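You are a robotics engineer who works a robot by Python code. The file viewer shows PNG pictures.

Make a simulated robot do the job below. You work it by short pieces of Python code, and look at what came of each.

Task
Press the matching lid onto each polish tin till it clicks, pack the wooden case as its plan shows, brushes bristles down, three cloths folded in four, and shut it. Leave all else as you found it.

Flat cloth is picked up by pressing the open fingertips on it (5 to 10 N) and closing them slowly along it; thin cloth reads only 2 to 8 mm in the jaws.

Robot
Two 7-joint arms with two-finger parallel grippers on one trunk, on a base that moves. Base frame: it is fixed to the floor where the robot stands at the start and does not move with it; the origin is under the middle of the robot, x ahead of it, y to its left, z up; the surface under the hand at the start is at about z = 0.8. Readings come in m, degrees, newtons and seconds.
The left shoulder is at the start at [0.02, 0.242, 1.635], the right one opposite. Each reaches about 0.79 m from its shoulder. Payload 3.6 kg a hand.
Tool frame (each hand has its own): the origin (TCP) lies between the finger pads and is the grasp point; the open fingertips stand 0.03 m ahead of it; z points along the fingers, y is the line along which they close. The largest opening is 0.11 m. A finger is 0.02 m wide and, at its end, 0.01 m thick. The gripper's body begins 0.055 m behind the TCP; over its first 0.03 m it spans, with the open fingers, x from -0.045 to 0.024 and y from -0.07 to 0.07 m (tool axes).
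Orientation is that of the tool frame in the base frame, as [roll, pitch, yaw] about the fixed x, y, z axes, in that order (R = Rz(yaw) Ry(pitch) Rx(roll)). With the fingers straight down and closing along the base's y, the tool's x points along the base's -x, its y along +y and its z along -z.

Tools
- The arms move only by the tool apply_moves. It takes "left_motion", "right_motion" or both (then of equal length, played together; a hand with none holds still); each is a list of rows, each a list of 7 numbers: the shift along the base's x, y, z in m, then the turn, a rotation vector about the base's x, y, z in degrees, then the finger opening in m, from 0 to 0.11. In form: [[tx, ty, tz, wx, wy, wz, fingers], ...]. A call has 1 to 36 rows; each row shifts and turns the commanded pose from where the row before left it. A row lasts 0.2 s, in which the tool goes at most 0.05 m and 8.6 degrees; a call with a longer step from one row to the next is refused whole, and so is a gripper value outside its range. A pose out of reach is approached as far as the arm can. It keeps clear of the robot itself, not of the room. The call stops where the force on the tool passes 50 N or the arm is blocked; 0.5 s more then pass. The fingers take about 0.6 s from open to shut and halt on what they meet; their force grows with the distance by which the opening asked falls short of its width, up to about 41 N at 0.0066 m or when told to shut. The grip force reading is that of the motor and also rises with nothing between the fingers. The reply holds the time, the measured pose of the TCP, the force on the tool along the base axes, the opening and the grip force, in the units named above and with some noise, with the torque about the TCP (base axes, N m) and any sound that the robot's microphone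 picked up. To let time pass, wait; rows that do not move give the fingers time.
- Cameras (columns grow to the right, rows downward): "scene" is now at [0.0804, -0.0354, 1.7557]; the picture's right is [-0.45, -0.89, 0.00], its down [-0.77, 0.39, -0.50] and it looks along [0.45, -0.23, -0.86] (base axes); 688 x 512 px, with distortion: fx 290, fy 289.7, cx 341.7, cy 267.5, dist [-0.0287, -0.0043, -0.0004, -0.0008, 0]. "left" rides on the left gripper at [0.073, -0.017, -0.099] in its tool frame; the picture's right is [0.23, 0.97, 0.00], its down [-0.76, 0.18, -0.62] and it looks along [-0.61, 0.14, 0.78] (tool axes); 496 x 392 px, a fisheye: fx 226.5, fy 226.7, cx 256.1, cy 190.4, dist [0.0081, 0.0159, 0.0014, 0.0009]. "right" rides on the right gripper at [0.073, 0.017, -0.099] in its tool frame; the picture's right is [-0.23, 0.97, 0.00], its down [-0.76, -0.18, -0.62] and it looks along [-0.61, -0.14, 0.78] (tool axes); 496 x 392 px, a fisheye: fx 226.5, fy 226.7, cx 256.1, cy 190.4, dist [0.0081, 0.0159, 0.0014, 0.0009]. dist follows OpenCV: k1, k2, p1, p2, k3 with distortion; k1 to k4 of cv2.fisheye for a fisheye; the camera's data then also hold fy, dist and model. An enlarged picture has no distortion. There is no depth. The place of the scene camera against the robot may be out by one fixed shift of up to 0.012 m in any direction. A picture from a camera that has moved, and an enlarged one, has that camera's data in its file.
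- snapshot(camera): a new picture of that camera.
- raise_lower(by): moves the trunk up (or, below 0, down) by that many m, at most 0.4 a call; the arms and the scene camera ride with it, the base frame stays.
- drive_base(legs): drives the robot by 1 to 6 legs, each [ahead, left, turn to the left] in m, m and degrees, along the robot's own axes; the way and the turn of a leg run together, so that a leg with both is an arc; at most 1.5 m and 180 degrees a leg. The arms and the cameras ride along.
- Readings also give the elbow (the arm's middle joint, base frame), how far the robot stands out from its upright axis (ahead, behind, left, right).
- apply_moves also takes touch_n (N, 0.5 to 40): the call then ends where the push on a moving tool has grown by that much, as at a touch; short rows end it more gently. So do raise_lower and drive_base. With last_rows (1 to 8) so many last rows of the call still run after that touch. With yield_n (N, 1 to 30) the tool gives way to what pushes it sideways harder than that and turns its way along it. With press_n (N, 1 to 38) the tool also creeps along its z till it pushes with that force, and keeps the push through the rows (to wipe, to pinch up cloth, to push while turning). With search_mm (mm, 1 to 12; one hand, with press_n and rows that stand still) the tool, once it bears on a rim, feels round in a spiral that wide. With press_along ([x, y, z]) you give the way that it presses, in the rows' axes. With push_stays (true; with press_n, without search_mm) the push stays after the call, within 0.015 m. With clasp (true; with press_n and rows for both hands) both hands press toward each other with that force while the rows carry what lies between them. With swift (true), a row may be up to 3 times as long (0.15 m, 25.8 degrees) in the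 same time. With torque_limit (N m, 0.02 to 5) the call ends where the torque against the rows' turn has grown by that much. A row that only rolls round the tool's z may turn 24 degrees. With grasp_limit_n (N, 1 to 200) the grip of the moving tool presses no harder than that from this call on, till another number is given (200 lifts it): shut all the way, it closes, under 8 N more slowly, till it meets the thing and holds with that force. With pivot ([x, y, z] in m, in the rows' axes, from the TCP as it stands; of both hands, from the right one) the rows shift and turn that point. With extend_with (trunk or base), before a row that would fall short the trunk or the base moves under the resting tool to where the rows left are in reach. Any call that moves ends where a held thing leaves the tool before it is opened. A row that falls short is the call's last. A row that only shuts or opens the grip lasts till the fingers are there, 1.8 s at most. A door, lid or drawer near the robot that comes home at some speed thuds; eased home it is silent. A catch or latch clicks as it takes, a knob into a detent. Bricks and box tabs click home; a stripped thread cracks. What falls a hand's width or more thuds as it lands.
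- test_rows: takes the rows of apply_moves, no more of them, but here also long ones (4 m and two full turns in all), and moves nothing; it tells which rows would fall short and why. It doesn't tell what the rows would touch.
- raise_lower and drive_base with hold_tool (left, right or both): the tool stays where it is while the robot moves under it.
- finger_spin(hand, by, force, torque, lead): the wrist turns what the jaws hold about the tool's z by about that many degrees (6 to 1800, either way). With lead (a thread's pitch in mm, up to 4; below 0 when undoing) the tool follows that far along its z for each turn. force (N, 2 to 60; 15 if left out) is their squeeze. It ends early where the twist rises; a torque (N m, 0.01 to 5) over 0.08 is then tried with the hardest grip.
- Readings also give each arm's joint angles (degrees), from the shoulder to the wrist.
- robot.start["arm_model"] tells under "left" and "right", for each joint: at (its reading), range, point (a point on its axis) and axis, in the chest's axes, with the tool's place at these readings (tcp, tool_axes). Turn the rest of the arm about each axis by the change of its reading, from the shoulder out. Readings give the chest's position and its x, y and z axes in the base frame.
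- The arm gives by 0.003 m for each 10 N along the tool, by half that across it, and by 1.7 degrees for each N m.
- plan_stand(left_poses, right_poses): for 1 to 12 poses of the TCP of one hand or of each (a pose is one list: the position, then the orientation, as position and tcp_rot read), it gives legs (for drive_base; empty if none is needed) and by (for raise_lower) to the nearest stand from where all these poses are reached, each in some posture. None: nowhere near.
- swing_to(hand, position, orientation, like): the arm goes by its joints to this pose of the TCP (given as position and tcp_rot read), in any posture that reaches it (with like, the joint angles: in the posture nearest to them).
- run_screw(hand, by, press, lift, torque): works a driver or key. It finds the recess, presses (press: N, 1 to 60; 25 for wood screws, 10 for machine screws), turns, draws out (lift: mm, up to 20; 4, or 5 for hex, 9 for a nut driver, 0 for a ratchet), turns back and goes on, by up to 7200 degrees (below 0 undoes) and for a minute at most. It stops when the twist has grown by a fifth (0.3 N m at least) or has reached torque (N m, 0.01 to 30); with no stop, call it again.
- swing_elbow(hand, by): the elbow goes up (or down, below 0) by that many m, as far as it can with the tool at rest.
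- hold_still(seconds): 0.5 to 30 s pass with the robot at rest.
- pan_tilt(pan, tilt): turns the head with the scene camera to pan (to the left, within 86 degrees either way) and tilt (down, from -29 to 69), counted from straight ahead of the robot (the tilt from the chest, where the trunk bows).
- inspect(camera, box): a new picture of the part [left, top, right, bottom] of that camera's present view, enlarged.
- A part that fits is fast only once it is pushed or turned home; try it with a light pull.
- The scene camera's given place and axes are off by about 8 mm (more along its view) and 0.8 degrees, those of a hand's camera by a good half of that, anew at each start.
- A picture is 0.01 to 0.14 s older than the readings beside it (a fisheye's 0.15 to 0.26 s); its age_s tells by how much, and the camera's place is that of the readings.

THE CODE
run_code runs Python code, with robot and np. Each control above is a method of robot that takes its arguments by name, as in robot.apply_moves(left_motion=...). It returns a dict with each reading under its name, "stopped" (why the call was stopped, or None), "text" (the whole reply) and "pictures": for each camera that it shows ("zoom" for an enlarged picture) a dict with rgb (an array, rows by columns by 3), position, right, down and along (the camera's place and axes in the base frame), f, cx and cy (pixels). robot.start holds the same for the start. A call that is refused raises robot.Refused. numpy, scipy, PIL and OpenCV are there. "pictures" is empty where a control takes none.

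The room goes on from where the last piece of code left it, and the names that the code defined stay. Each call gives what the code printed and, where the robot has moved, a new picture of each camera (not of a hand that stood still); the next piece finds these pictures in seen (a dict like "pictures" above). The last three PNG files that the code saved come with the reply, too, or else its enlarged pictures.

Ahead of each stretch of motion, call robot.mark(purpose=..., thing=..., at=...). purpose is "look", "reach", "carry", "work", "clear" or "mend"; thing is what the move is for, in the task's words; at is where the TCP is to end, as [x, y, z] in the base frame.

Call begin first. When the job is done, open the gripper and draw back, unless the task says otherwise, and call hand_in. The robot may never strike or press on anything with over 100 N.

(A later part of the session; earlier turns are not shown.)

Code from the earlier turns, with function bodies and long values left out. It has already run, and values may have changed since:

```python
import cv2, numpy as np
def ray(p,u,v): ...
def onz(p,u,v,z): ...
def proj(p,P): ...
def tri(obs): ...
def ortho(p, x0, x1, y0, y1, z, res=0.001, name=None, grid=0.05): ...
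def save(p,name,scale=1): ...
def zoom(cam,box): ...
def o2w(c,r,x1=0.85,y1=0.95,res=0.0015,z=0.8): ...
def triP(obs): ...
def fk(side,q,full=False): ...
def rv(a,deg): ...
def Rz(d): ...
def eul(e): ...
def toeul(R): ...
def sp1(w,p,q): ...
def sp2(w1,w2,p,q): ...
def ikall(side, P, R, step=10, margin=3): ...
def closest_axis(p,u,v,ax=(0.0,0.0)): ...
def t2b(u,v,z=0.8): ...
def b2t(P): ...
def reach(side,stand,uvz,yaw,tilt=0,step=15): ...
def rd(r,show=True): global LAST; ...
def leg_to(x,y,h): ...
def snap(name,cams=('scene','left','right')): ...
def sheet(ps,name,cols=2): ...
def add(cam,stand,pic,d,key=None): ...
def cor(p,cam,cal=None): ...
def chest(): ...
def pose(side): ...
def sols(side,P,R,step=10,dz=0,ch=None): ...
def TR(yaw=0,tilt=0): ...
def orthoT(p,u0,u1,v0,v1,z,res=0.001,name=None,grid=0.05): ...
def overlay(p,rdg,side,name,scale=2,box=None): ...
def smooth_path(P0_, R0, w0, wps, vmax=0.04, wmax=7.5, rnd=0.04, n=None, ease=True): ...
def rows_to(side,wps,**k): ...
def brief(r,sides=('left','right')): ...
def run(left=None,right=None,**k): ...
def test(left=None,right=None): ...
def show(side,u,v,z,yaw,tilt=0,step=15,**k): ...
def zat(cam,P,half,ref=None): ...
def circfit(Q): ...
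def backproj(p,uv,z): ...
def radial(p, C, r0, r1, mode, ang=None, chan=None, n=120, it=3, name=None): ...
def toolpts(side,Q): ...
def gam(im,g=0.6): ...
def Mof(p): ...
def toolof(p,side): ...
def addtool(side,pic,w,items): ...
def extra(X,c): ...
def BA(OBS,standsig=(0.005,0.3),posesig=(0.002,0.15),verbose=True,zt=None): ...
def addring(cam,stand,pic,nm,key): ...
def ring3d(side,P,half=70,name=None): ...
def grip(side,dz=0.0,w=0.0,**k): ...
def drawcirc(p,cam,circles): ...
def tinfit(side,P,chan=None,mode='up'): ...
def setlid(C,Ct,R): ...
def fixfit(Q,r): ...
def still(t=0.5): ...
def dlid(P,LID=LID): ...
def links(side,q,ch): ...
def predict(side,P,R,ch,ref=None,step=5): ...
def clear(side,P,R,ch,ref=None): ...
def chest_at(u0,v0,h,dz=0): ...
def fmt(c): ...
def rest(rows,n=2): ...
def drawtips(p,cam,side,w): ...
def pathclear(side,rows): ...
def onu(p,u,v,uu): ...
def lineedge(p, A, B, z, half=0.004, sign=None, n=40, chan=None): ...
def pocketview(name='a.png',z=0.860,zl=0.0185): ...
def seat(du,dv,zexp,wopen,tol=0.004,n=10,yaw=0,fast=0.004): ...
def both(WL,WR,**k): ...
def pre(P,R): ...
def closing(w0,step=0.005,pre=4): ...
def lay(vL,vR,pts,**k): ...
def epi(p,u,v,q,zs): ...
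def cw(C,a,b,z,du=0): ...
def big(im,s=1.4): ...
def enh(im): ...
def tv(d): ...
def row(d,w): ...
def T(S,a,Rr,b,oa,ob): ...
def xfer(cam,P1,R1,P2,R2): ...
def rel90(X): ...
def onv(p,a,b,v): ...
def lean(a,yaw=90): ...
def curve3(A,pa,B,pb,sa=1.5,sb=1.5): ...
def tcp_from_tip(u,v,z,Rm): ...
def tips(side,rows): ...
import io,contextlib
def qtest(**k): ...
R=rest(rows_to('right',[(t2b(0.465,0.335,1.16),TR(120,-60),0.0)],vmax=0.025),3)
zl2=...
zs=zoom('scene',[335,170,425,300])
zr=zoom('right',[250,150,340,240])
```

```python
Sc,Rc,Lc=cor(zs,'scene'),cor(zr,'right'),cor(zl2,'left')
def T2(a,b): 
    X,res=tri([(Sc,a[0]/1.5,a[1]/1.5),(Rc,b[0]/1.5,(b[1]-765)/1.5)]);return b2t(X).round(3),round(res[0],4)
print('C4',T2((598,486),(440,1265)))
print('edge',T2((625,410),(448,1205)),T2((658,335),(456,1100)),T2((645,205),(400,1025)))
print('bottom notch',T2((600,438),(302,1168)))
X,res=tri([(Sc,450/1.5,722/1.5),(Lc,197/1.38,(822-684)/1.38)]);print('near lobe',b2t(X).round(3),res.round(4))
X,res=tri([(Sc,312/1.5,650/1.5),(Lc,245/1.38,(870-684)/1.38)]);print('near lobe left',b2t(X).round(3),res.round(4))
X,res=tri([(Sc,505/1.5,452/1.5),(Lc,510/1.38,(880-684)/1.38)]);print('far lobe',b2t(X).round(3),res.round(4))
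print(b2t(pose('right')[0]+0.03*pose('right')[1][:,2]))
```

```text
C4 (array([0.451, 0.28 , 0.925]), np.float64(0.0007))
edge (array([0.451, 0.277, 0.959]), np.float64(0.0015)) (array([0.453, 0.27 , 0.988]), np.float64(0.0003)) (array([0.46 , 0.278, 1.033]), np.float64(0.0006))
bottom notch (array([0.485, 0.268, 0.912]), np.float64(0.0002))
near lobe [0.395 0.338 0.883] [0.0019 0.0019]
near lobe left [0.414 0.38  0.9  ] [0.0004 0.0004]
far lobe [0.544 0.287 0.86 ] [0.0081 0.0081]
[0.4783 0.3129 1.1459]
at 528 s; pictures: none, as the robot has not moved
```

```python
RG=TR(348,72);zt=RG[:,2]
G=t2b(0.474,0.272,0.940);Pg=G-0.03*zt;Ppre=Pg-0.075*zt
print(b2t(Pg),b2t(Ppre))
L=rows_to('left',[(t2b(0.33,0.42,0.98),TR(320,74),0.042),(Ppre,RG,0.042)],vmax=0.028,rnd=0.05)
Lf=rows_to('left',[(t2b(0.33,0.42,0.98),TR(320,74),0.042),(Ppre,RG,0.042),(Pg,RG,0.042)],vmax=0.028,rnd=0.02)
print(len(L),qtest(left=Lf))
print(clear('left',Ppre,RG,chest()),clear('left',Pg,RG,chest()))
print(np.array([b2t(p) for p in tips('left',L)]).round(3))
```

```text
[0.4461 0.2779 0.9493] [0.3763 0.2928 0.9724]
13 (False, 'TEST: left hand would fall short: row 7, 8, 9, 10, 11, 12, 13 (row 7: joint 5 at its end (1 is at the shoulder); short by 0.026 m and 7.0 degrees; another posture of the ')
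{'q': array([  31.,  -15.,  -68.,   88.,  111.,   85., -144.]), 'elbow': array([0.11, 0.6 , 0.96]), 'lid': np.float64(0.206), 'back': np.float64(0.383), 'right': np.float64(0.591)} {'q': array([  34.,  -21.,  -58.,   69.,  115.,   67., -135.]), 'elbow': array([0.13, 0.57, 0.98]), 'lid': np.float64(0.144), 'back': np.float64(0.313), 'right': np.float64(0.576)}
[[0.379 0.56  0.971]
 [0.375 0.533 0.971]
 [0.371 0.508 0.971]
 [0.367 0.482 0.971]
 [0.363 0.457 0.971]
 [0.359 0.433 0.972]
 [0.359 0.409 0.971]
 [0.363 0.385 0.97 ]
 [0.371 0.361 0.969]
 [0.382 0.337 0.967]
 [0.392 0.314 0.965]
 [0.401 0.295 0.964]
 [0.404 0.287 0.963]]
at 528 s; pictures: scene
```

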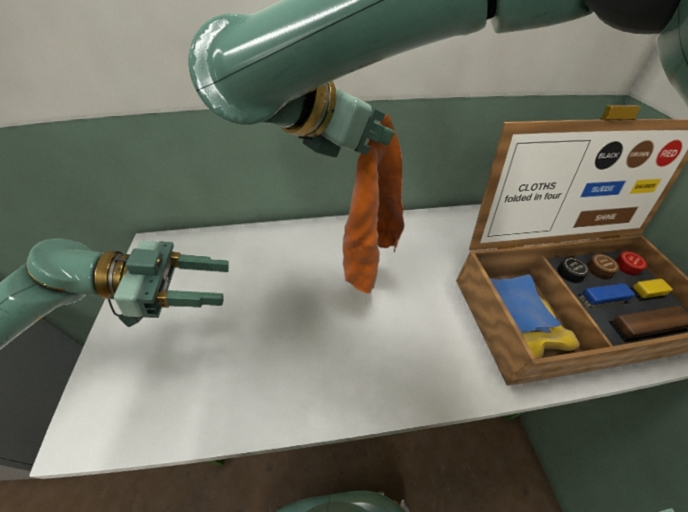

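```python
Pe=t2b(0.40,0.36,1.175)
R=rest(rows_to('right',[(t2b(0.44,0.345,1.17),TR(60,-28),0.0),(t2b(0.415,0.355,1.175),TR(-10,-15),0.0),(Pe,TR(-72,-17),0.0)],vmax=0.025,rnd=0.01),2)
print(len(R),qtest(right=R),pathclear('right',R).min(0))
```

```text
min clear lid/back/right [0.197 0.219 0.377] rows [20  4 27] unreach 15
30 (False, 'TEST: right hand would fall short: row 7, 8, 9, 10, 11, 12, 13, 14, 15, 16, 17, 18, 19, 20, 21, 22, 23, 24, 25, 26, 27 (row 7: joint 5 at its end (1 is at the shoulder); ') [nan nan nan]
at 528 s; pictures: scene
```

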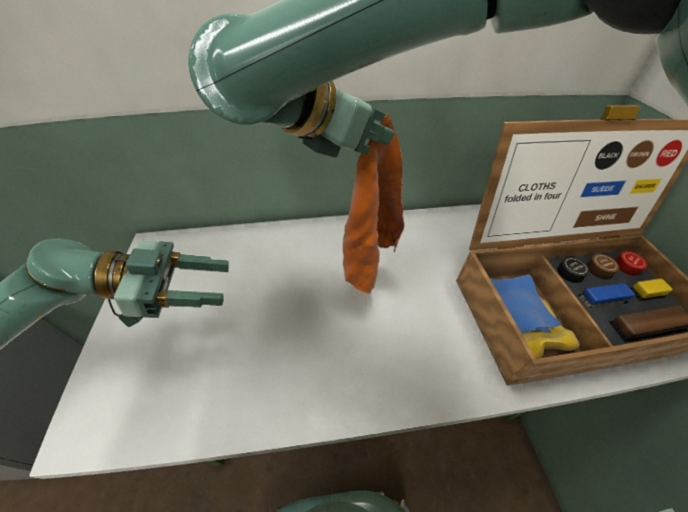

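```python
for ye,te in[(285,-17),(275,-17),(265,-15)]:
    R=rest(rows_to('right',[(t2b(0.44,0.345,1.17),TR(190,-30),0.0),(Pe,TR(ye,te),0.0)],vmax=0.025,rnd=0.01),2)
    print(ye,len(R),qtest(right=R),clear('right',Pe,TR(ye,te),chest()))
```

```text
285 27 (True, 'TEST: every row is in reach\n') {'q': array([ 112.,   33.,  -87.,   92.,  149., -107.,  171.]), 'elbow': array([0.25, 0.07, 1.3 ]), 'lid': np.float64(0.223), 'back': np.float64(0.256), 'right': np.float64(0.374)}
275 25 (True, 'TEST: every row is in reach\n') {'q': array([ 125.,   33., -105.,   95.,  150.,  -91.,  169.]), 'elbow': array([0.23, 0.07, 1.35]), 'lid': np.float64(0.216), 'back': np.float64(0.266), 'right': np.float64(0.373)}
265 24 (True, 'TEST: every row is in reach\n') {'q': array([ 136.,   29., -120.,   97.,  154.,  -79.,  170.]), 'elbow': array([0.21, 0.09, 1.4 ]), 'lid': np.float64(0.21), 'back': np.float64(0.271), 'right': np.float64(0.39)}
at 528 s; pictures: scene
```

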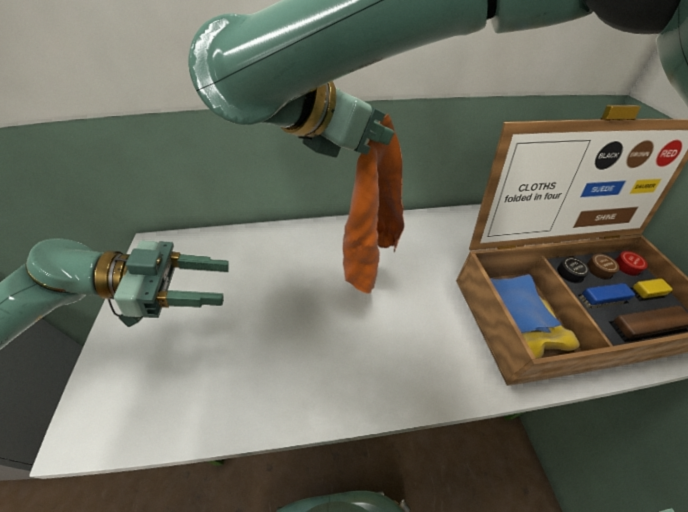

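```python
R=rest(rows_to('right',[(t2b(0.44,0.345,1.17),TR(190,-30),0.0),(Pe,TR(275,-17),0.0)],vmax=0.025,rnd=0.01),2)
if test(right=R):
    robot.mark(purpose='mend',thing='orange cloth (turn its free corner to the left hand)',at=list(map(float,Pe)))
    r=run(right=R);r=still(1.5)
    zs=zat('scene',t2b(0.40,0.37,0.96),70);zr=zoom('right',[130,20,370,240]);zl2=zat('left',t2b(0.40,0.37,0.95),80)
    sheet([gam(zs['rgb'],0.7),big(gam(zr['rgb'],0.7),1.38),big(gam(zl2['rgb'],0.6),1.38)],'/tmp/s.png',cols=2)
```

```text
TEST: every row is in reach
right uvz [0.3996 0.359  1.1748] rpy [  0.1 -17.4 -85. ] F [ 0.6  0.  -0.4] T [ 0.01  0.08 -0.04] w 0.002 grip 41.0 
    q [89.2, 27.7, -54.8, 95.0, 145.8, -136.0, -156.1] elbow [0.27  0.095 1.206]
t 533.3 stopped: None ["right joints allow a turn about the tool's z of: [360.0, -40.0]"]
at 535 s; pictures: scene, right, s.png
```

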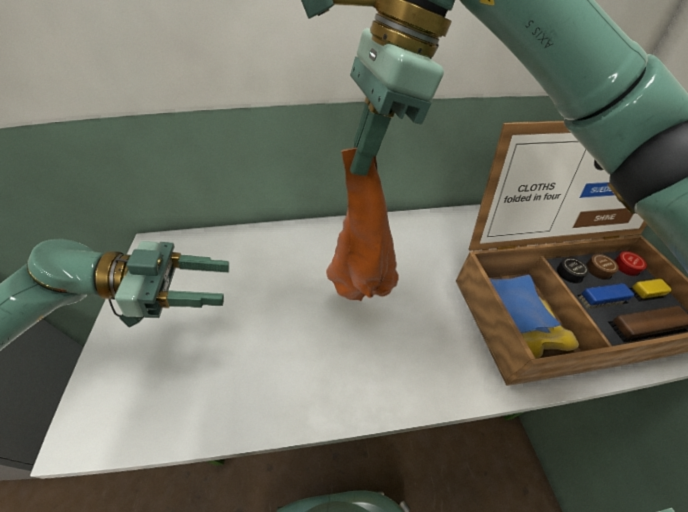

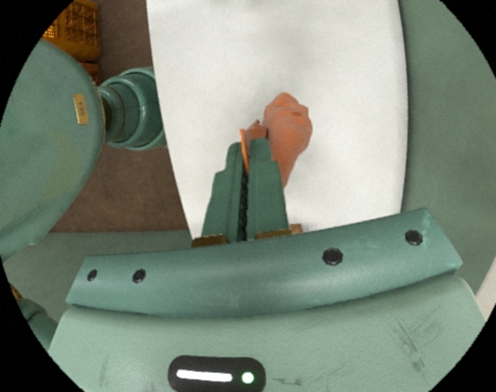

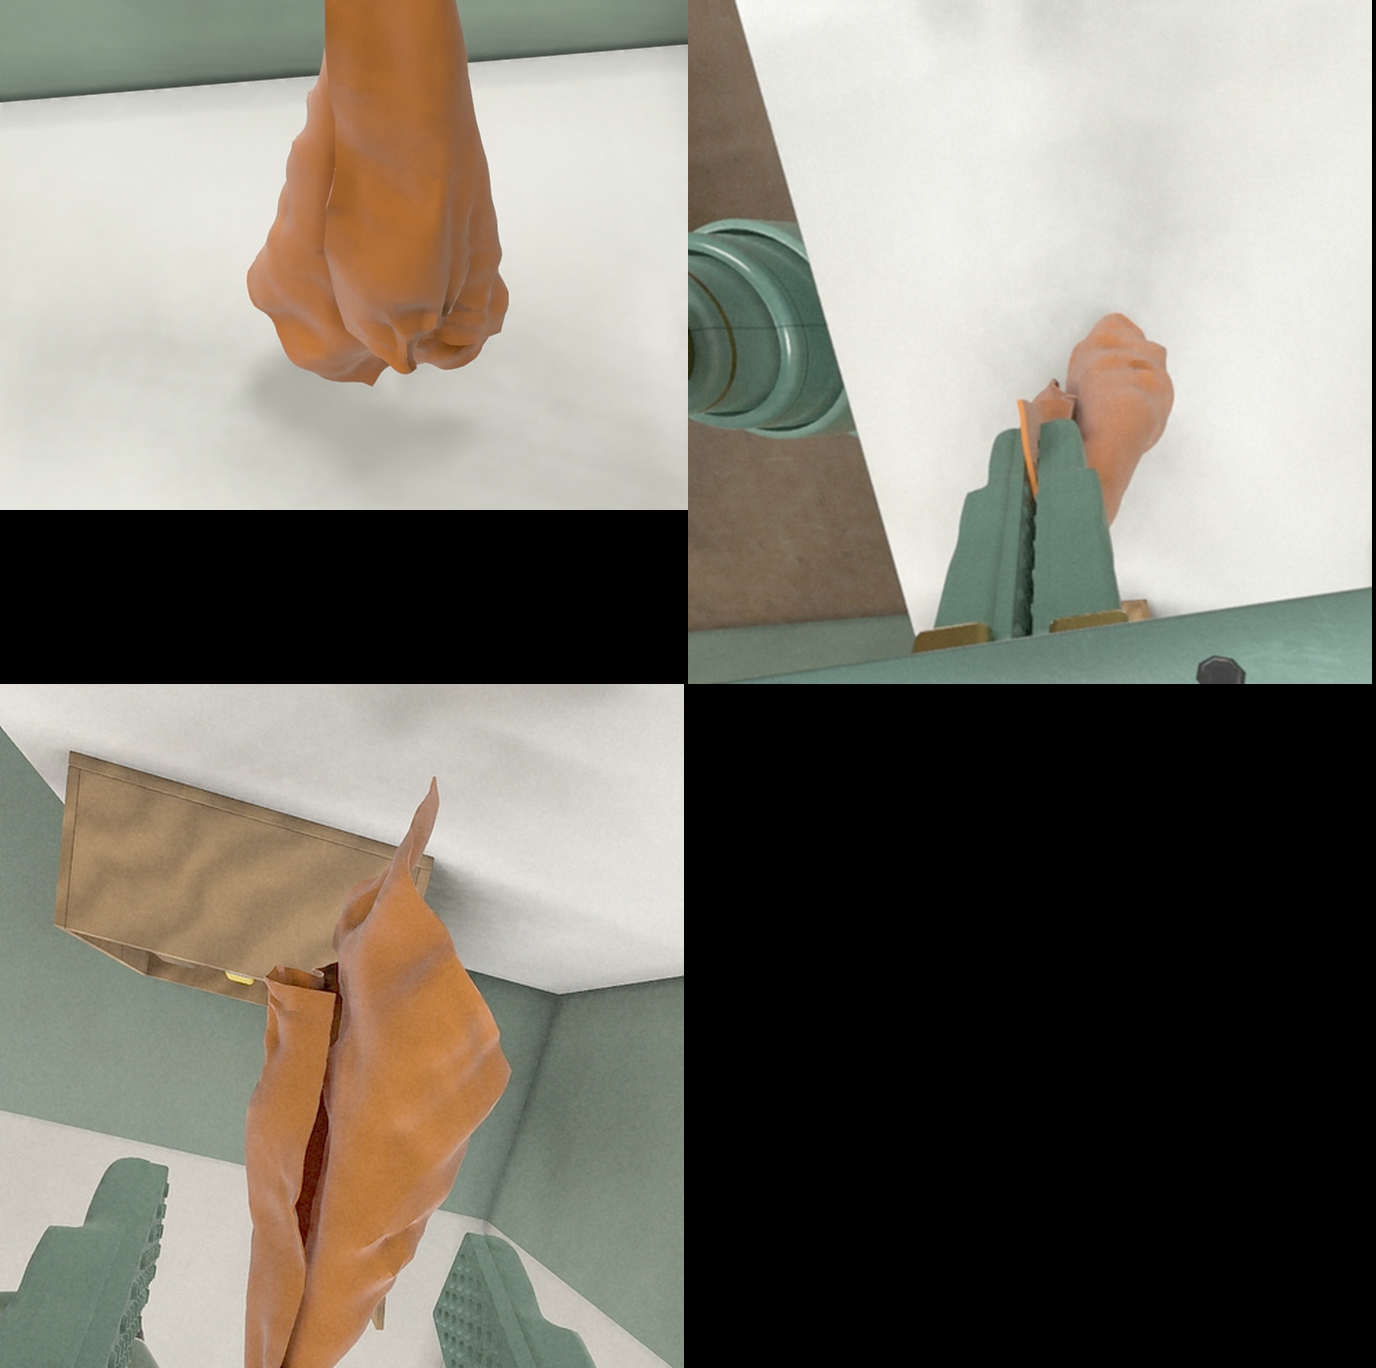

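```python
zs=zoom('scene',[322,225,402,305]);zl3=zat('left',t2b(0.385,0.38,0.94),36)
sheet([big(gam(zs['rgb'],0.6),1.5),big(gam(zl3['rgb'],0.6),1.5)],'/tmp/s.png',cols=1)
```

```text
at 535 s; pictures: s.png
```

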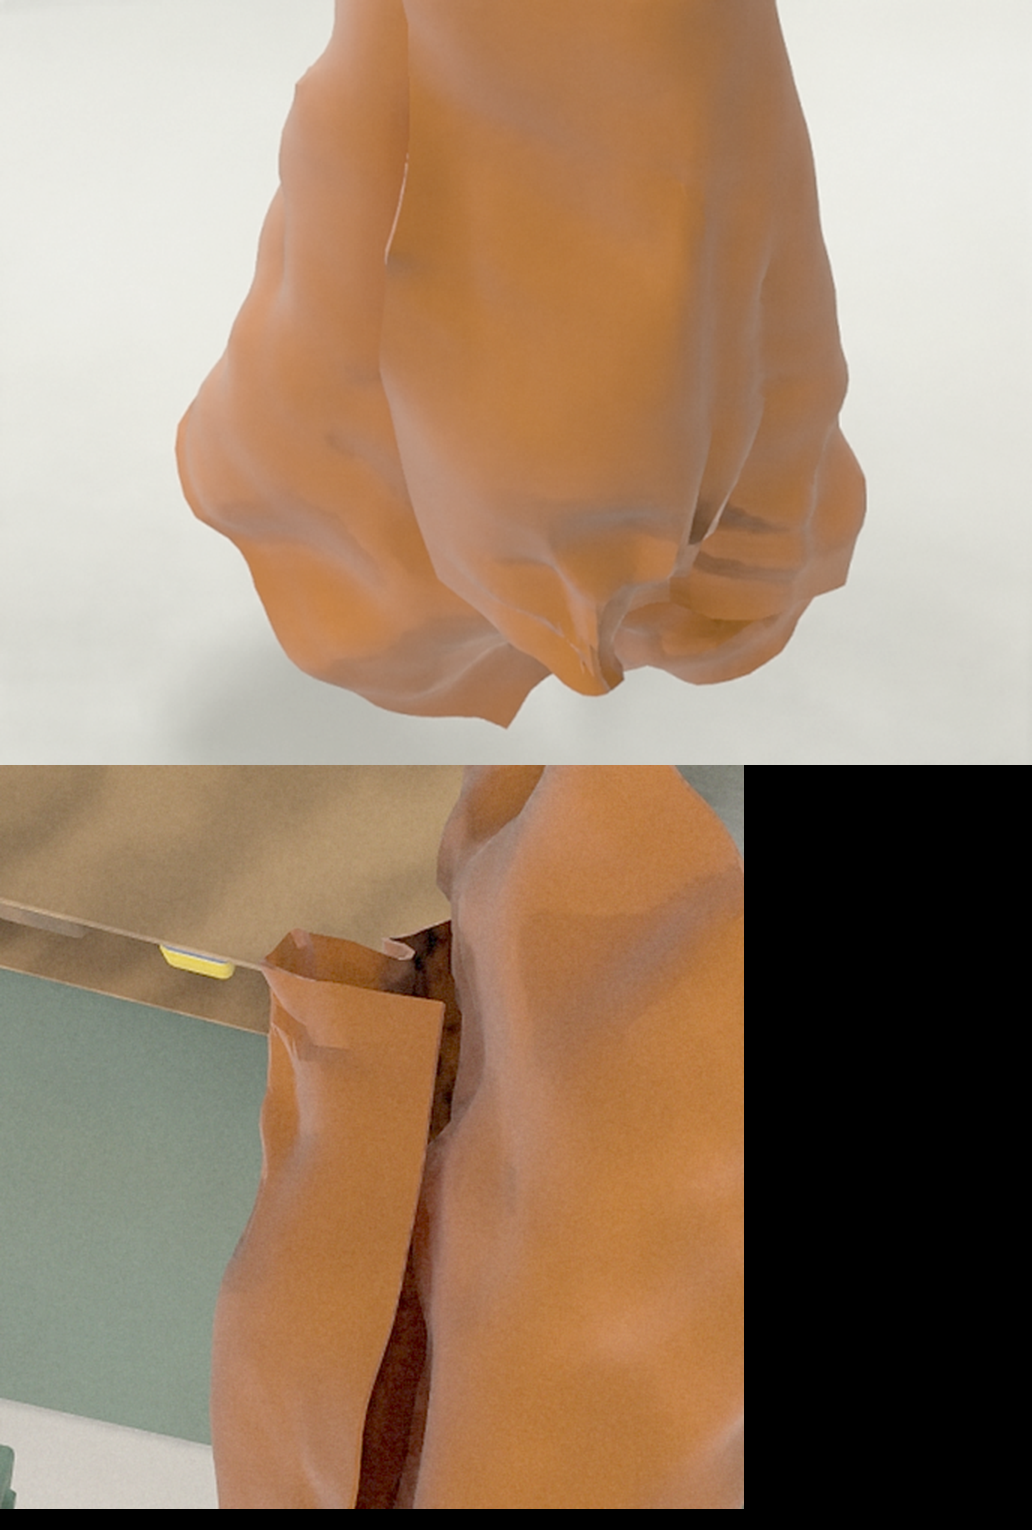

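```python
Sc,Lc=cor(zs,'scene'),cor(zl3,'left');Lw=cor(zl2,'left')
def T3(a,b): 
    X,res=tri([(Sc,a[0]/1.5,a[1]/1.5),(Lc,b[0]/1.5,(b[1]-765)/1.5)]);return b2t(X).round(3),round(res[0],4)
print('C4',T3((438,575),(444,1001)))
print('tube tip',T3((600,693),(265,962)))
curve3(Lc,[(432,1130-765),(405,1270-765),(372,1390-765)],Sc,[(438,575),(410,500),(400,440),(382,370),(386,260),(408,155),(408,20)])
for k,a,b in [('C3',(507,727),(434,777)),('left lobe low',(305,672),(408,868)),('left lobe',(205,520),(450,935)),('left lobe far',(178,440),(500,1040))]:
    X,res=tri([(Sc,a[0]/1.5,a[1]/1.5),(Lw,b[0]/1.38,(b[1]-684)/1.38)]);print(k,b2t(X).round(3),res.round(4))
print(b2t(Lc['position']))
def onvL(c,a,b,v): return onv(c,a,b,v)
print([onv(Lc,462/1.5,(1020-765)/1.5,v).tolist() for v in(0.36,0.38,0.40)])
```

```text
C4 (array([0.392, 0.368, 0.914]), np.float64(0.0002))
tube tip (array([0.362, 0.343, 0.913]), np.float64(0.0009))
(432, 365) [0.395 0.373 0.933] 0.0
(405, 505) [0.395 0.376 0.954] 0.0
(372, 625) [0.394 0.38  0.974] 0.0
C3 [0.413 0.346 0.828] [0.0005 0.0005]
left lobe low [0.405 0.392 0.869] [0.0009 0.0009]
left lobe [0.426 0.409 0.891] [0.0026 0.0026]
left lobe far [0.444 0.415 0.913] [0.0088 0.0088]
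[0.3627 0.7163 0.9368]
[[0.396, 0.36, 0.916], [0.395, 0.38, 0.917], [0.393, 0.4, 0.918]]
at 535 s; pictures: none, as the robot has not moved
```

```python
PR1,RR1=pose('right');tipR=PR1+0.03*RR1[:,2];print(b2t(tipR))
Rn=TR(197,-17);Pn=tipR+np.array([0,0,0.02])-0.03*Rn[:,2]
RG=TR(283,72);zt=RG[:,2]
G=t2b(0.374,0.375,0.952);Ppre=G-0.03*zt-0.085*zt
L,R=both([(Ppre,RG,0.05)],[(Pn,Rn,0.0)],vmax=0.025)
L=rest(L,2);R=rest(R,2)
if test(left=L,right=R):
    robot.mark(purpose='reach',thing='orange cloth (second corner)',at=list(map(float,G-0.03*zt)))
    r=run(left=L,right=R);r=still(1.5)
    zs=zat('scene',t2b(0.38,0.39,0.95),50);zr=zoom('right',[170,60,330,220]);zl2=zat('left',t2b(0.375,0.39,0.95),75)
    sheet([gam(zs['rgb'],0.7),big(gam(zr['rgb'],0.7),1.38),big(gam(zl2['rgb'],0.6),1.38)],'/tmp/s.png',cols=2)
```

```text
[0.3988 0.3681 1.1463]
TEST: every row is in reach
left uvz [0.3491 0.4811 0.987 ] rpy [  0.2  72.  -77.1] F [0.7 0.5 0.4] T [ 0.03  0.04 -0.09] w 0.0495 grip 0.0 
    q [43.3, 42.3, -59.5, 114.3, -99.7, 34.2, 132.7] elbow [0.141 0.894 1.036]
right uvz [0.391  0.3645 1.1947] rpy [   0.   -16.8 -162.9] F [ 0.2 -0.3 -0.5] T [0.05 0.02 0.06] w 0.002 grip 40.9 
    q [108.3, 30.7, -75.9, 106.3, 132.3, -120.9, -79.5] elbow [0.259 0.084 1.29 ]
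t 538.3 stopped: None ["left joints allow a turn about the tool's z of: [300.0, -40.0]", "right joints allow a turn about the tool's z of: [310.0, -120.0]"]
at 540 s; pictures: scene, right, left, s.png
```

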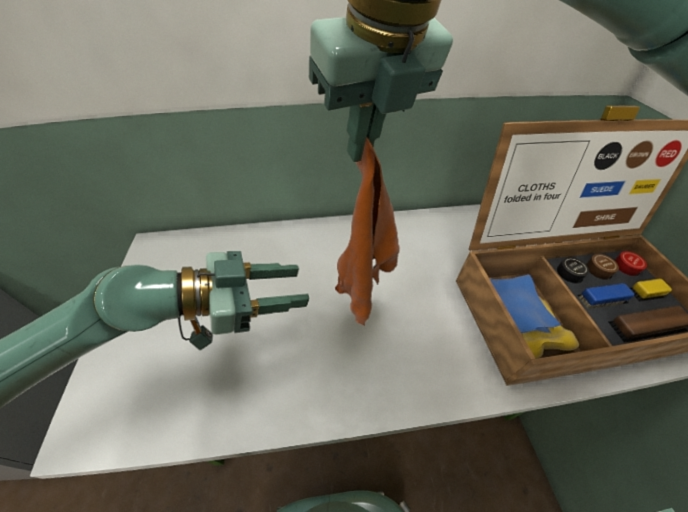

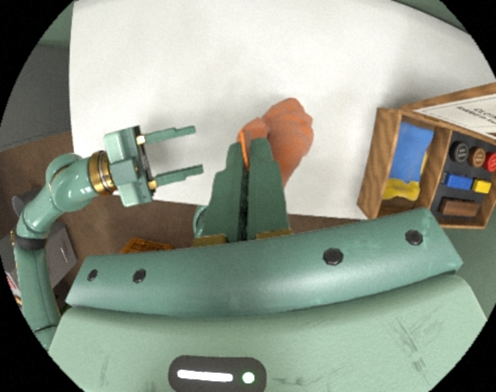

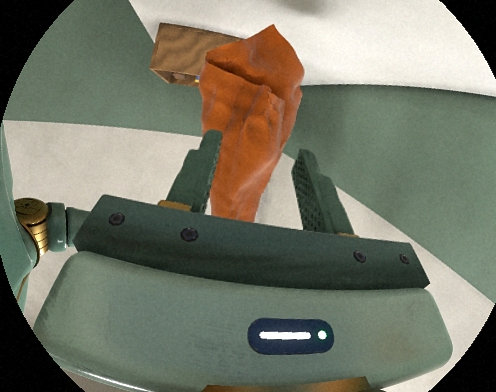

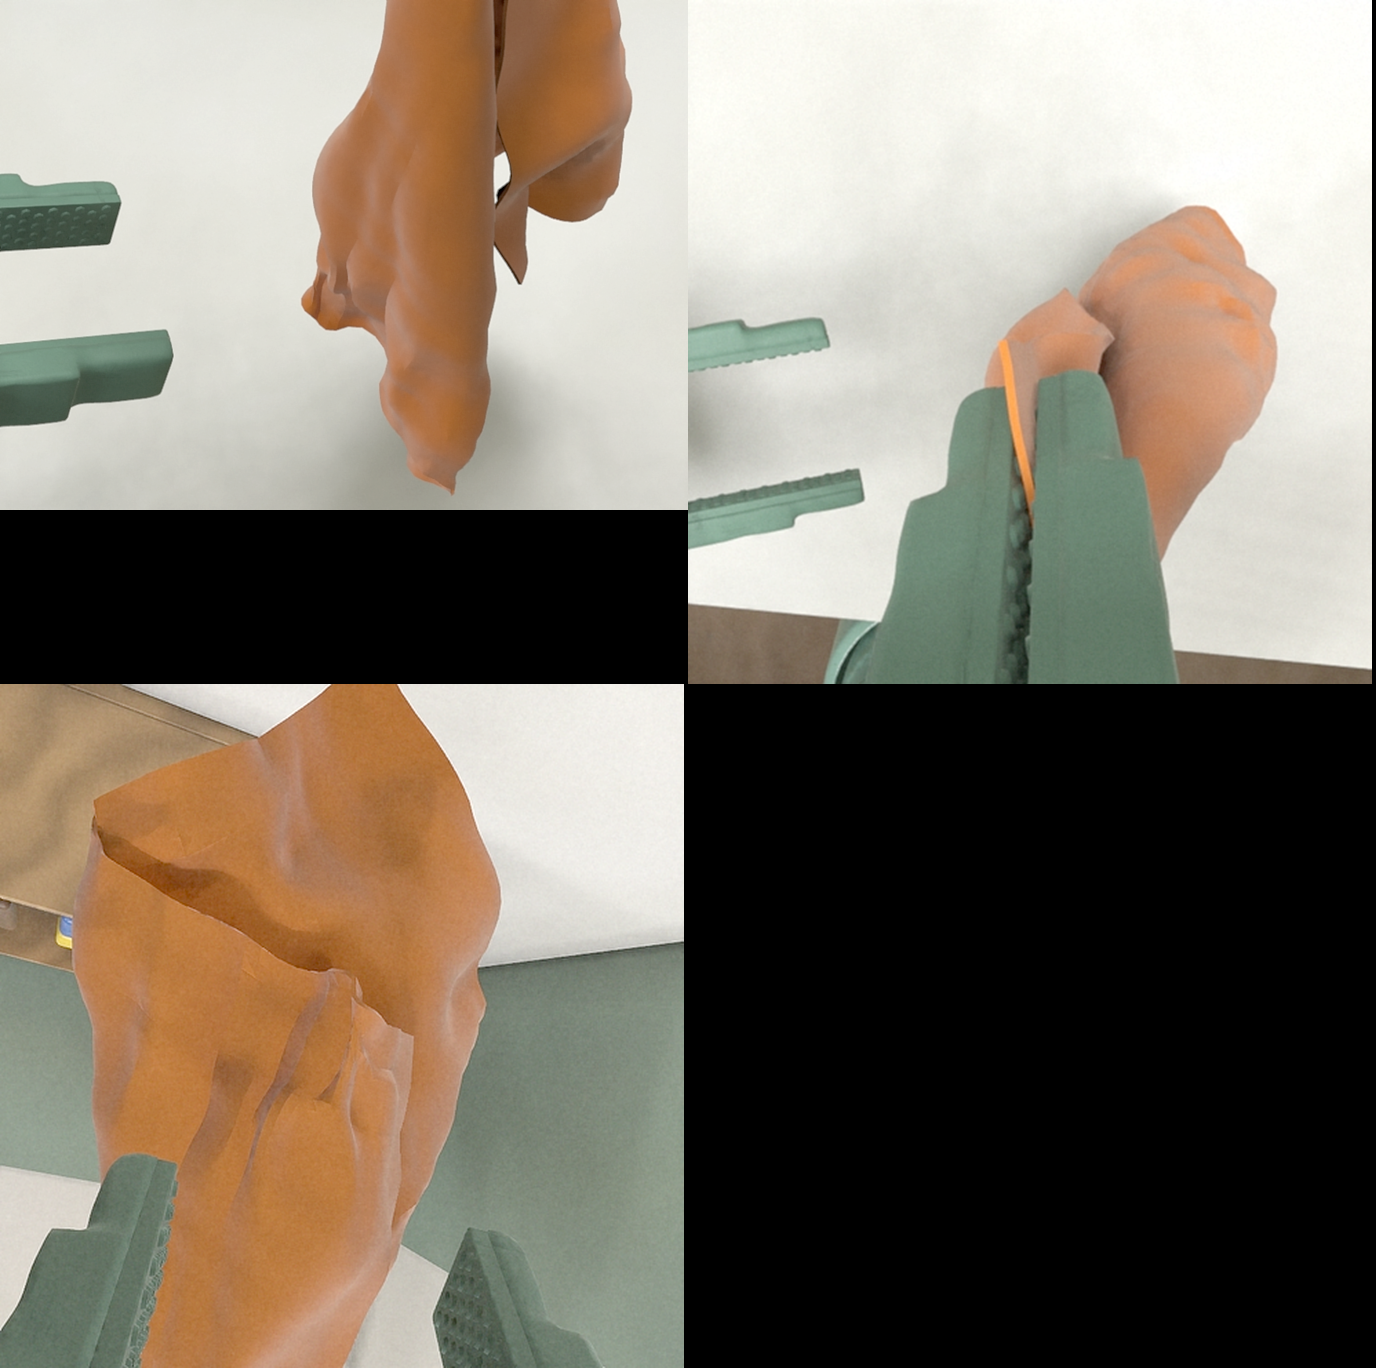

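```python
Sc,Lc=cor(zs,'scene'),cor(zl2,'left')
eS=[(316,285),(303,300),(305,310),(325,330),(350,326),(375,332),(386,350),(385,375),(380,400),(390,425),(408,455),(420,480),(453,493)]
eL=[(385,1022),(360,1000),(358,985),(345,972),(325,970),(300,968),(275,955),(240,930),(200,912),(150,882),(105,852),(95,815)]
curve3(Lc,[(a,b-684) for a,b in eL],Sc,eS,sa=1.38,sb=1.0)
print([onv(Lc,413/1.38,(1037-684)/1.38,v).tolist() for v in(0.365,0.375,0.385)])
print(b2t(Lc['position']))
```

```text
(385, 338) [0.38  0.399 0.935] 0.0001
(360, 316) [0.372 0.404 0.932] 0.0001
(358, 301) [0.371 0.402 0.929] 0.0001
(345, 288) [0.369 0.399 0.927] 0.0
(325, 286) [0.367 0.389 0.927] 0.0001
(300, 284) [0.363 0.381 0.927] 0.0
(275, 271) [0.357 0.379 0.925] 0.0
(240, 246) [0.348 0.38  0.923] 0.0
(200, 228) [0.338 0.383 0.922] 0.0001
(150, 198) [0.327 0.379 0.919] 0.0001
(105, 168) [0.317 0.375 0.915] 0.0001
(95, 131) [0.314 0.369 0.908] 0.0
[[0.403, 0.365, 0.934], [0.398, 0.375, 0.934], [0.394, 0.385, 0.935]]
[0.3056 0.5902 0.9514]
at 540 s; pictures: none, as the robot has not moved
```

```python
G=t2b(0.381,0.378,0.948);Pg=G-0.03*zt
L=rows_to('left',[(Pg-0.04*zt,RG,0.052),(Pg,RG,0.052)],vmax=0.016,rnd=0.02)
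L=L+[[0,0,0,0,0,0,w] for w in(0.035,0.018,0.0)]
if test(left=L):
    r=run(left=L)
    zs=zat('scene',t2b(0.38,0.39,0.95),50);zr=zoom('right',[170,60,330,220]);zl2=zoom('left',[150,0,370,220])
    sheet([gam(zs['rgb'],0.7),big(gam(zr['rgb'],0.7),1.38),big(gam(zl2['rgb'],0.6),1.38)],'/tmp/s.png',cols=2)
```

```text
TEST: every row is in reach
left uvz [0.3746 0.4053 0.9579] rpy [  0.7  72.  -76.2] F [0.2 0.5 0.4] T [ 0.02  0.01 -0.02] w 0.0026 grip 33.5 
    q [46.5, 27.9, -64.6, 101.6, -107.6, 32.0, 137.1] elbow [0.177 0.825 1.012]
t 543.4 stopped: None ["left joints allow a turn about the tool's z of: [360.0, -70.0]"]
at 544 s; pictures: scene, left, s.png
```

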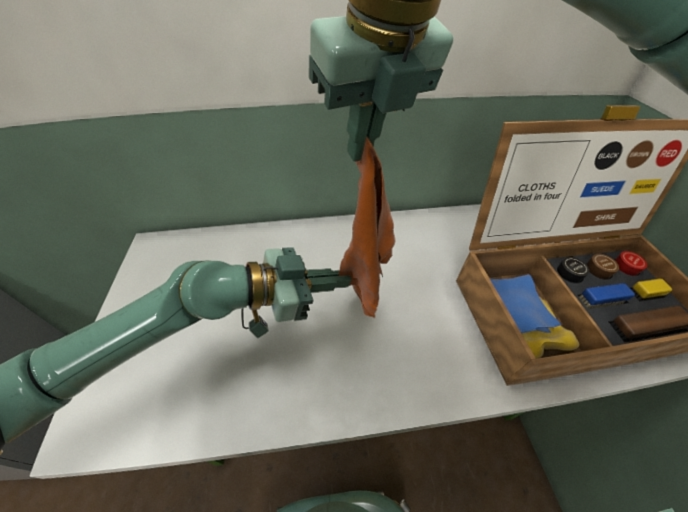

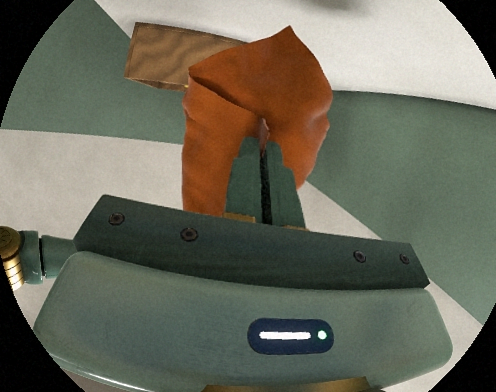

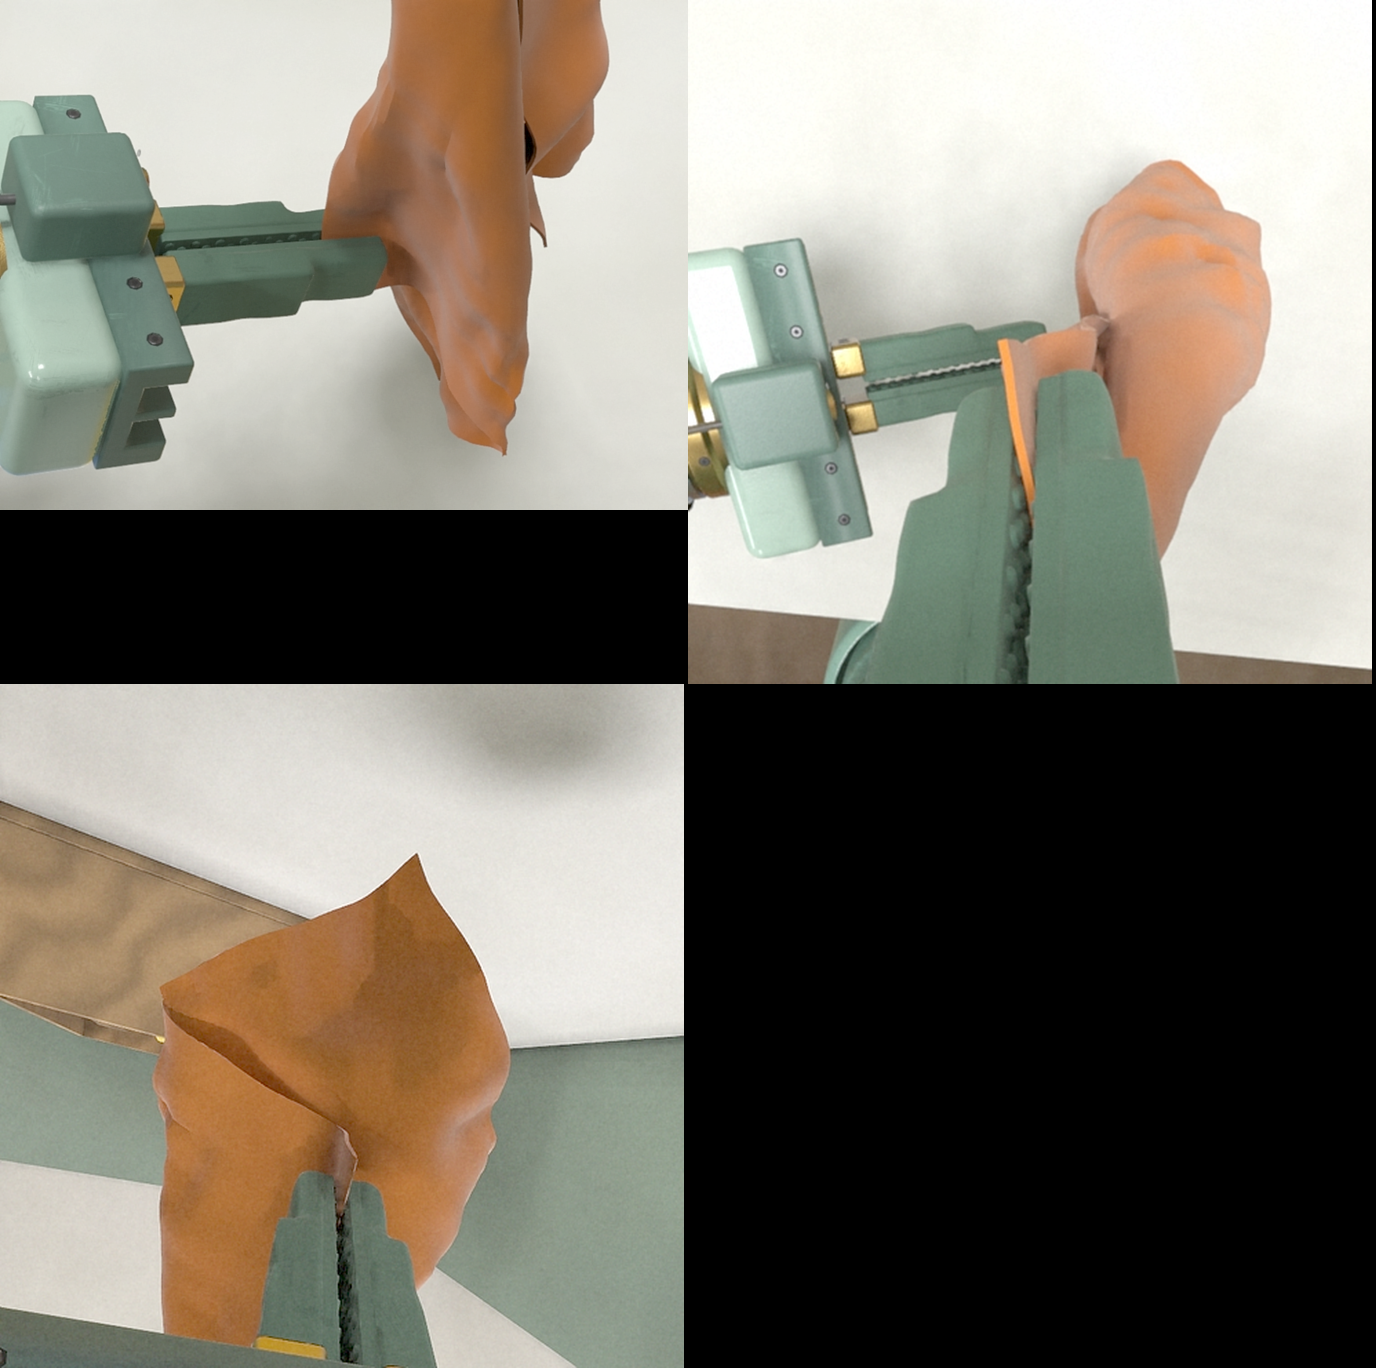

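```python
WL=[(tcp_from_tip(0.395,0.46,0.965,TR(279,50)),TR(279,50),0.0),(tcp_from_tip(0.43,0.525,1.02,TR(274,25)),TR(274,25),0.0),(tcp_from_tip(0.46,0.545,1.085,TR(270,3)),TR(270,3),0.0)]
WR=[(tcp_from_tip(0.415,0.36,1.145,TR(222,-22)),TR(222,-22),0.0),(tcp_from_tip(0.44,0.352,1.128,TR(246,-28)),TR(246,-28),0.0),(tcp_from_tip(0.464,0.345,1.115,TR(268,-35)),TR(268,-35),0.0)]
L,R=both(WL,WR,vmax=0.02,rnd=0.03)
print(np.linalg.norm(tips('left',L)-tips('right',R),axis=1).round(3))
L=rest(L,4);R=rest(R,4)
print(pathclear('right',R).min(0))
if test(left=L,right=R):
    robot.mark(purpose='work',thing='orange cloth (open it out)',at=list(map(float,WL[-1][0])))
    r=run(left=L,right=R);r=still(1.0)
    zs=zoom('scene',[200,120,440,330]);zr=zoom('right',[130,20,370,240]);zl2=zoom('left',[140,0,400,220])
    sheet([gam(zs['rgb'],0.7),big(gam(zr['rgb'],0.7),1.38),big(gam(zl2['rgb'],0.6),1.38)],'/tmp/s.png',cols=2)
```

```text
[0.215 0.21  0.207 0.205 0.204 0.201 0.199 0.199 0.2   0.2   0.199 0.199 0.201 0.202]
min clear lid/back/right [0.138 0.209 0.332] rows [12 13 11] unreach 0
[0.138 0.209 0.332]
TEST: every row is in reach
left uvz [0.4598 0.5464 1.1151] rpy [ -0.1   3.  -90.2] F [ 0.  -1.8  0.4] T [-0.07 -0.01  0.03] w 0.0026 grip 35.0 
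    q [108.1, 20.2, -93.1, 77.6, -113.9, 110.4, 111.5] elbow [0.279 0.782 1.284]
right uvz [0.4628 0.3286 1.1392] rpy [  0.2 -35.3 -92.2] F [ 0.4  2.4 -0.3] T [ 0.11  0.03 -0.03] w 0.002 grip 41.6 
    q [72.4, 26.2, -34.7, 85.6, 131.5, -128.4, -172.5] elbow [0.256 0.096 1.129]
t 547.5 stopped: None ["left joints allow a turn about the tool's z of: [280.0, -80.0]", "right joints allow a turn about the tool's z of: [360.0, -20.0]"]
at 549 s; pictures: scene, right, left, s.png
```

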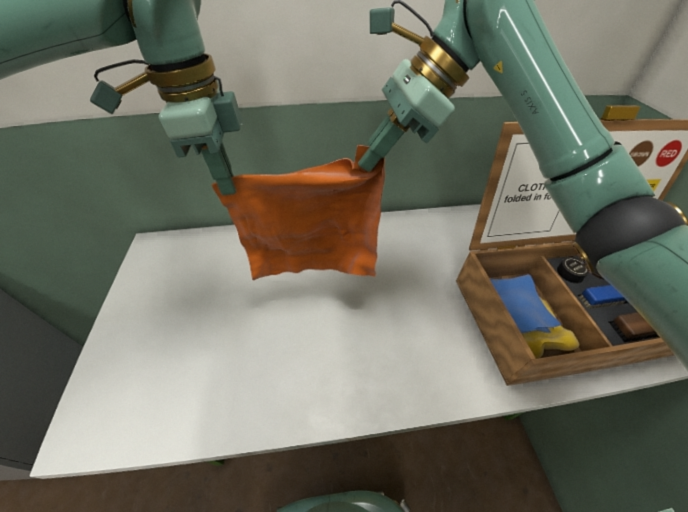

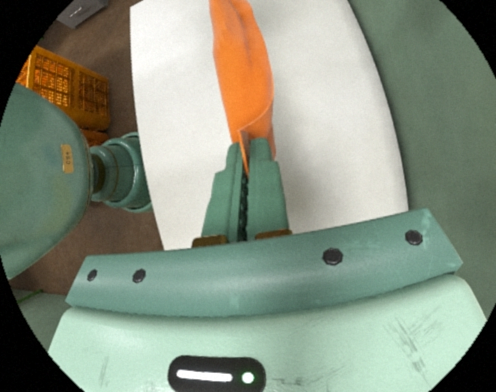

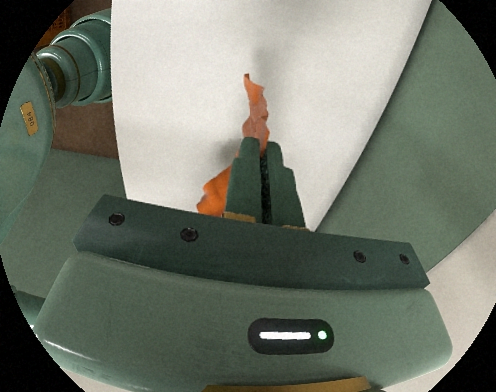

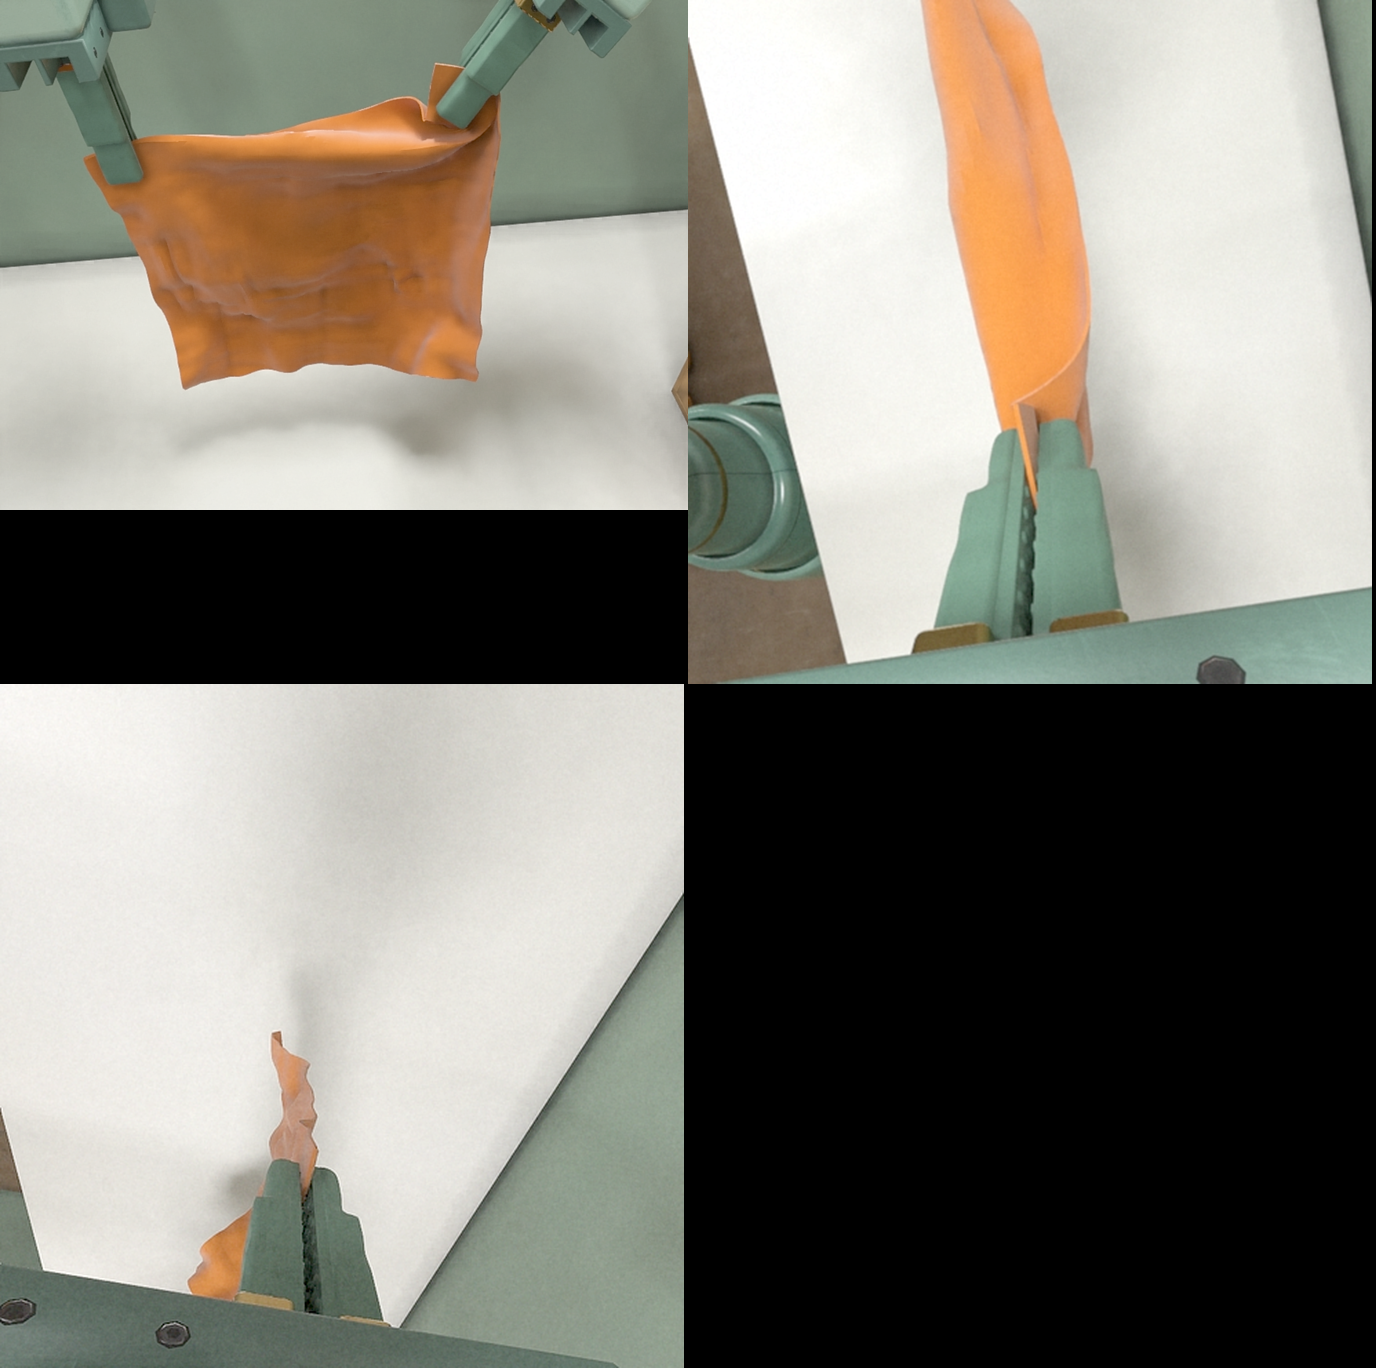

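```python
Sc,Lc=cor(zs,'scene'),cor(zl2,'left')
X,res=tri([(Sc,184,389),(Lc,277/1.38,(1032-684)/1.38)]);print('BL',b2t(X),res)
for b in[(188,1283),(200,1250),(205,1295)]:
    X,res=tri([(Sc,477,381),(Lc,b[0]/1.38,(b[1]-684)/1.38)]);print('BR',b2t(X),res)
print([b2t(onz(Sc,477,381,z)).round(3).tolist() for z in(0.85,0.87,0.89)],[b2t(onz(Sc,330,364,z)).round(3).tolist() for z in(0.85,0.87,0.89)])
```

```text
BL [0.4426 0.5532 0.8972] [0.002 0.002]
BR [0.3978 0.3251 0.9328] [0.0071 0.0071]
BR [0.4089 0.3277 0.9016] [0.0064 0.0064]
BR [0.4105 0.318  0.929 ] [0.0162 0.0162]
[[0.455, 0.309, 0.85], [0.439, 0.314, 0.87], [0.424, 0.32, 0.89]] [[0.492, 0.438, 0.85], [0.475, 0.438, 0.87], [0.458, 0.438, 0.89]]
at 549 s; pictures: none, as the robot has not moved
```

```python
pl=[(0.495,1.04),(0.492,0.995),(0.43,0.972),(0.37,0.925),(0.32,0.865),(0.29,0.82)]
pr=[(0.499,1.065),(0.496,1.018),(0.43,0.992),(0.365,0.94),(0.308,0.875),(0.272,0.824)]
tr=[-33,-32,-30,-28,-26,-25];yr=[264,262,260,260,260,260]
WL=[(tcp_from_tip(u,0.543,z,TR(270,3)),TR(270,3),0.0) for u,z in pl]
WR=[(tcp_from_tip(u,0.346,z,TR(y,t)),TR(y,t),0.0) for (u,z),t,y in zip(pr,tr,yr)]
L,R=both(WL,WR,vmax=0.021,rnd=0.02)
print(np.linalg.norm(tips('left',L)-tips('right',R),axis=1).round(3))
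L=rest(L,2);R=rest(R,2)
print(len(L),pathclear('right',R).min(0),clear('right',WR[-1][0],WR[-1][1],chest()))
if test(left=L,right=R):
    robot.mark(purpose='work',thing='orange cloth (lay it flat)',at=list(map(float,WL[-1][0])))
    r=run(left=L,right=R)
    z2=zoom('scene',[200,240,460,433]);save(z2,'/tmp/z.png')
    orthoT(cor(z2,'scene'),0.20,0.54,0.26,0.62,0.802,res=0.0005,name='/tmp/o_s.png',grid=0.02)
```

```text
[0.201 0.2   0.199 0.198 0.198 0.198 0.198 0.198 0.198 0.198 0.198 0.198 0.198 0.198 0.198 0.198 0.198 0.198 0.198 0.198 0.198]
min clear lid/back/right [0.09  0.178 0.291] rows [ 5  3 18] unreach 0
23 [0.09  0.178 0.291] {'q': array([   2.,   -3.,   -5.,  123.,   78., -143.,  170.]), 'elbow': array([-0.01,  0.24,  0.91]), 'lid': np.float64(0.198), 'back': np.float64(0.403), 'right': np.float64(0.511)}
TEST: right hand would fall short: row 18, 19, 20, 21 (row 18: the arm would meet the robot's body; short by 0.004 m and 0.0 degrees; another posture of the arm reaches the last pose; with extend_with the robot looks for a place from which the rows are in reach)
at 549 s; pictures: scene
```

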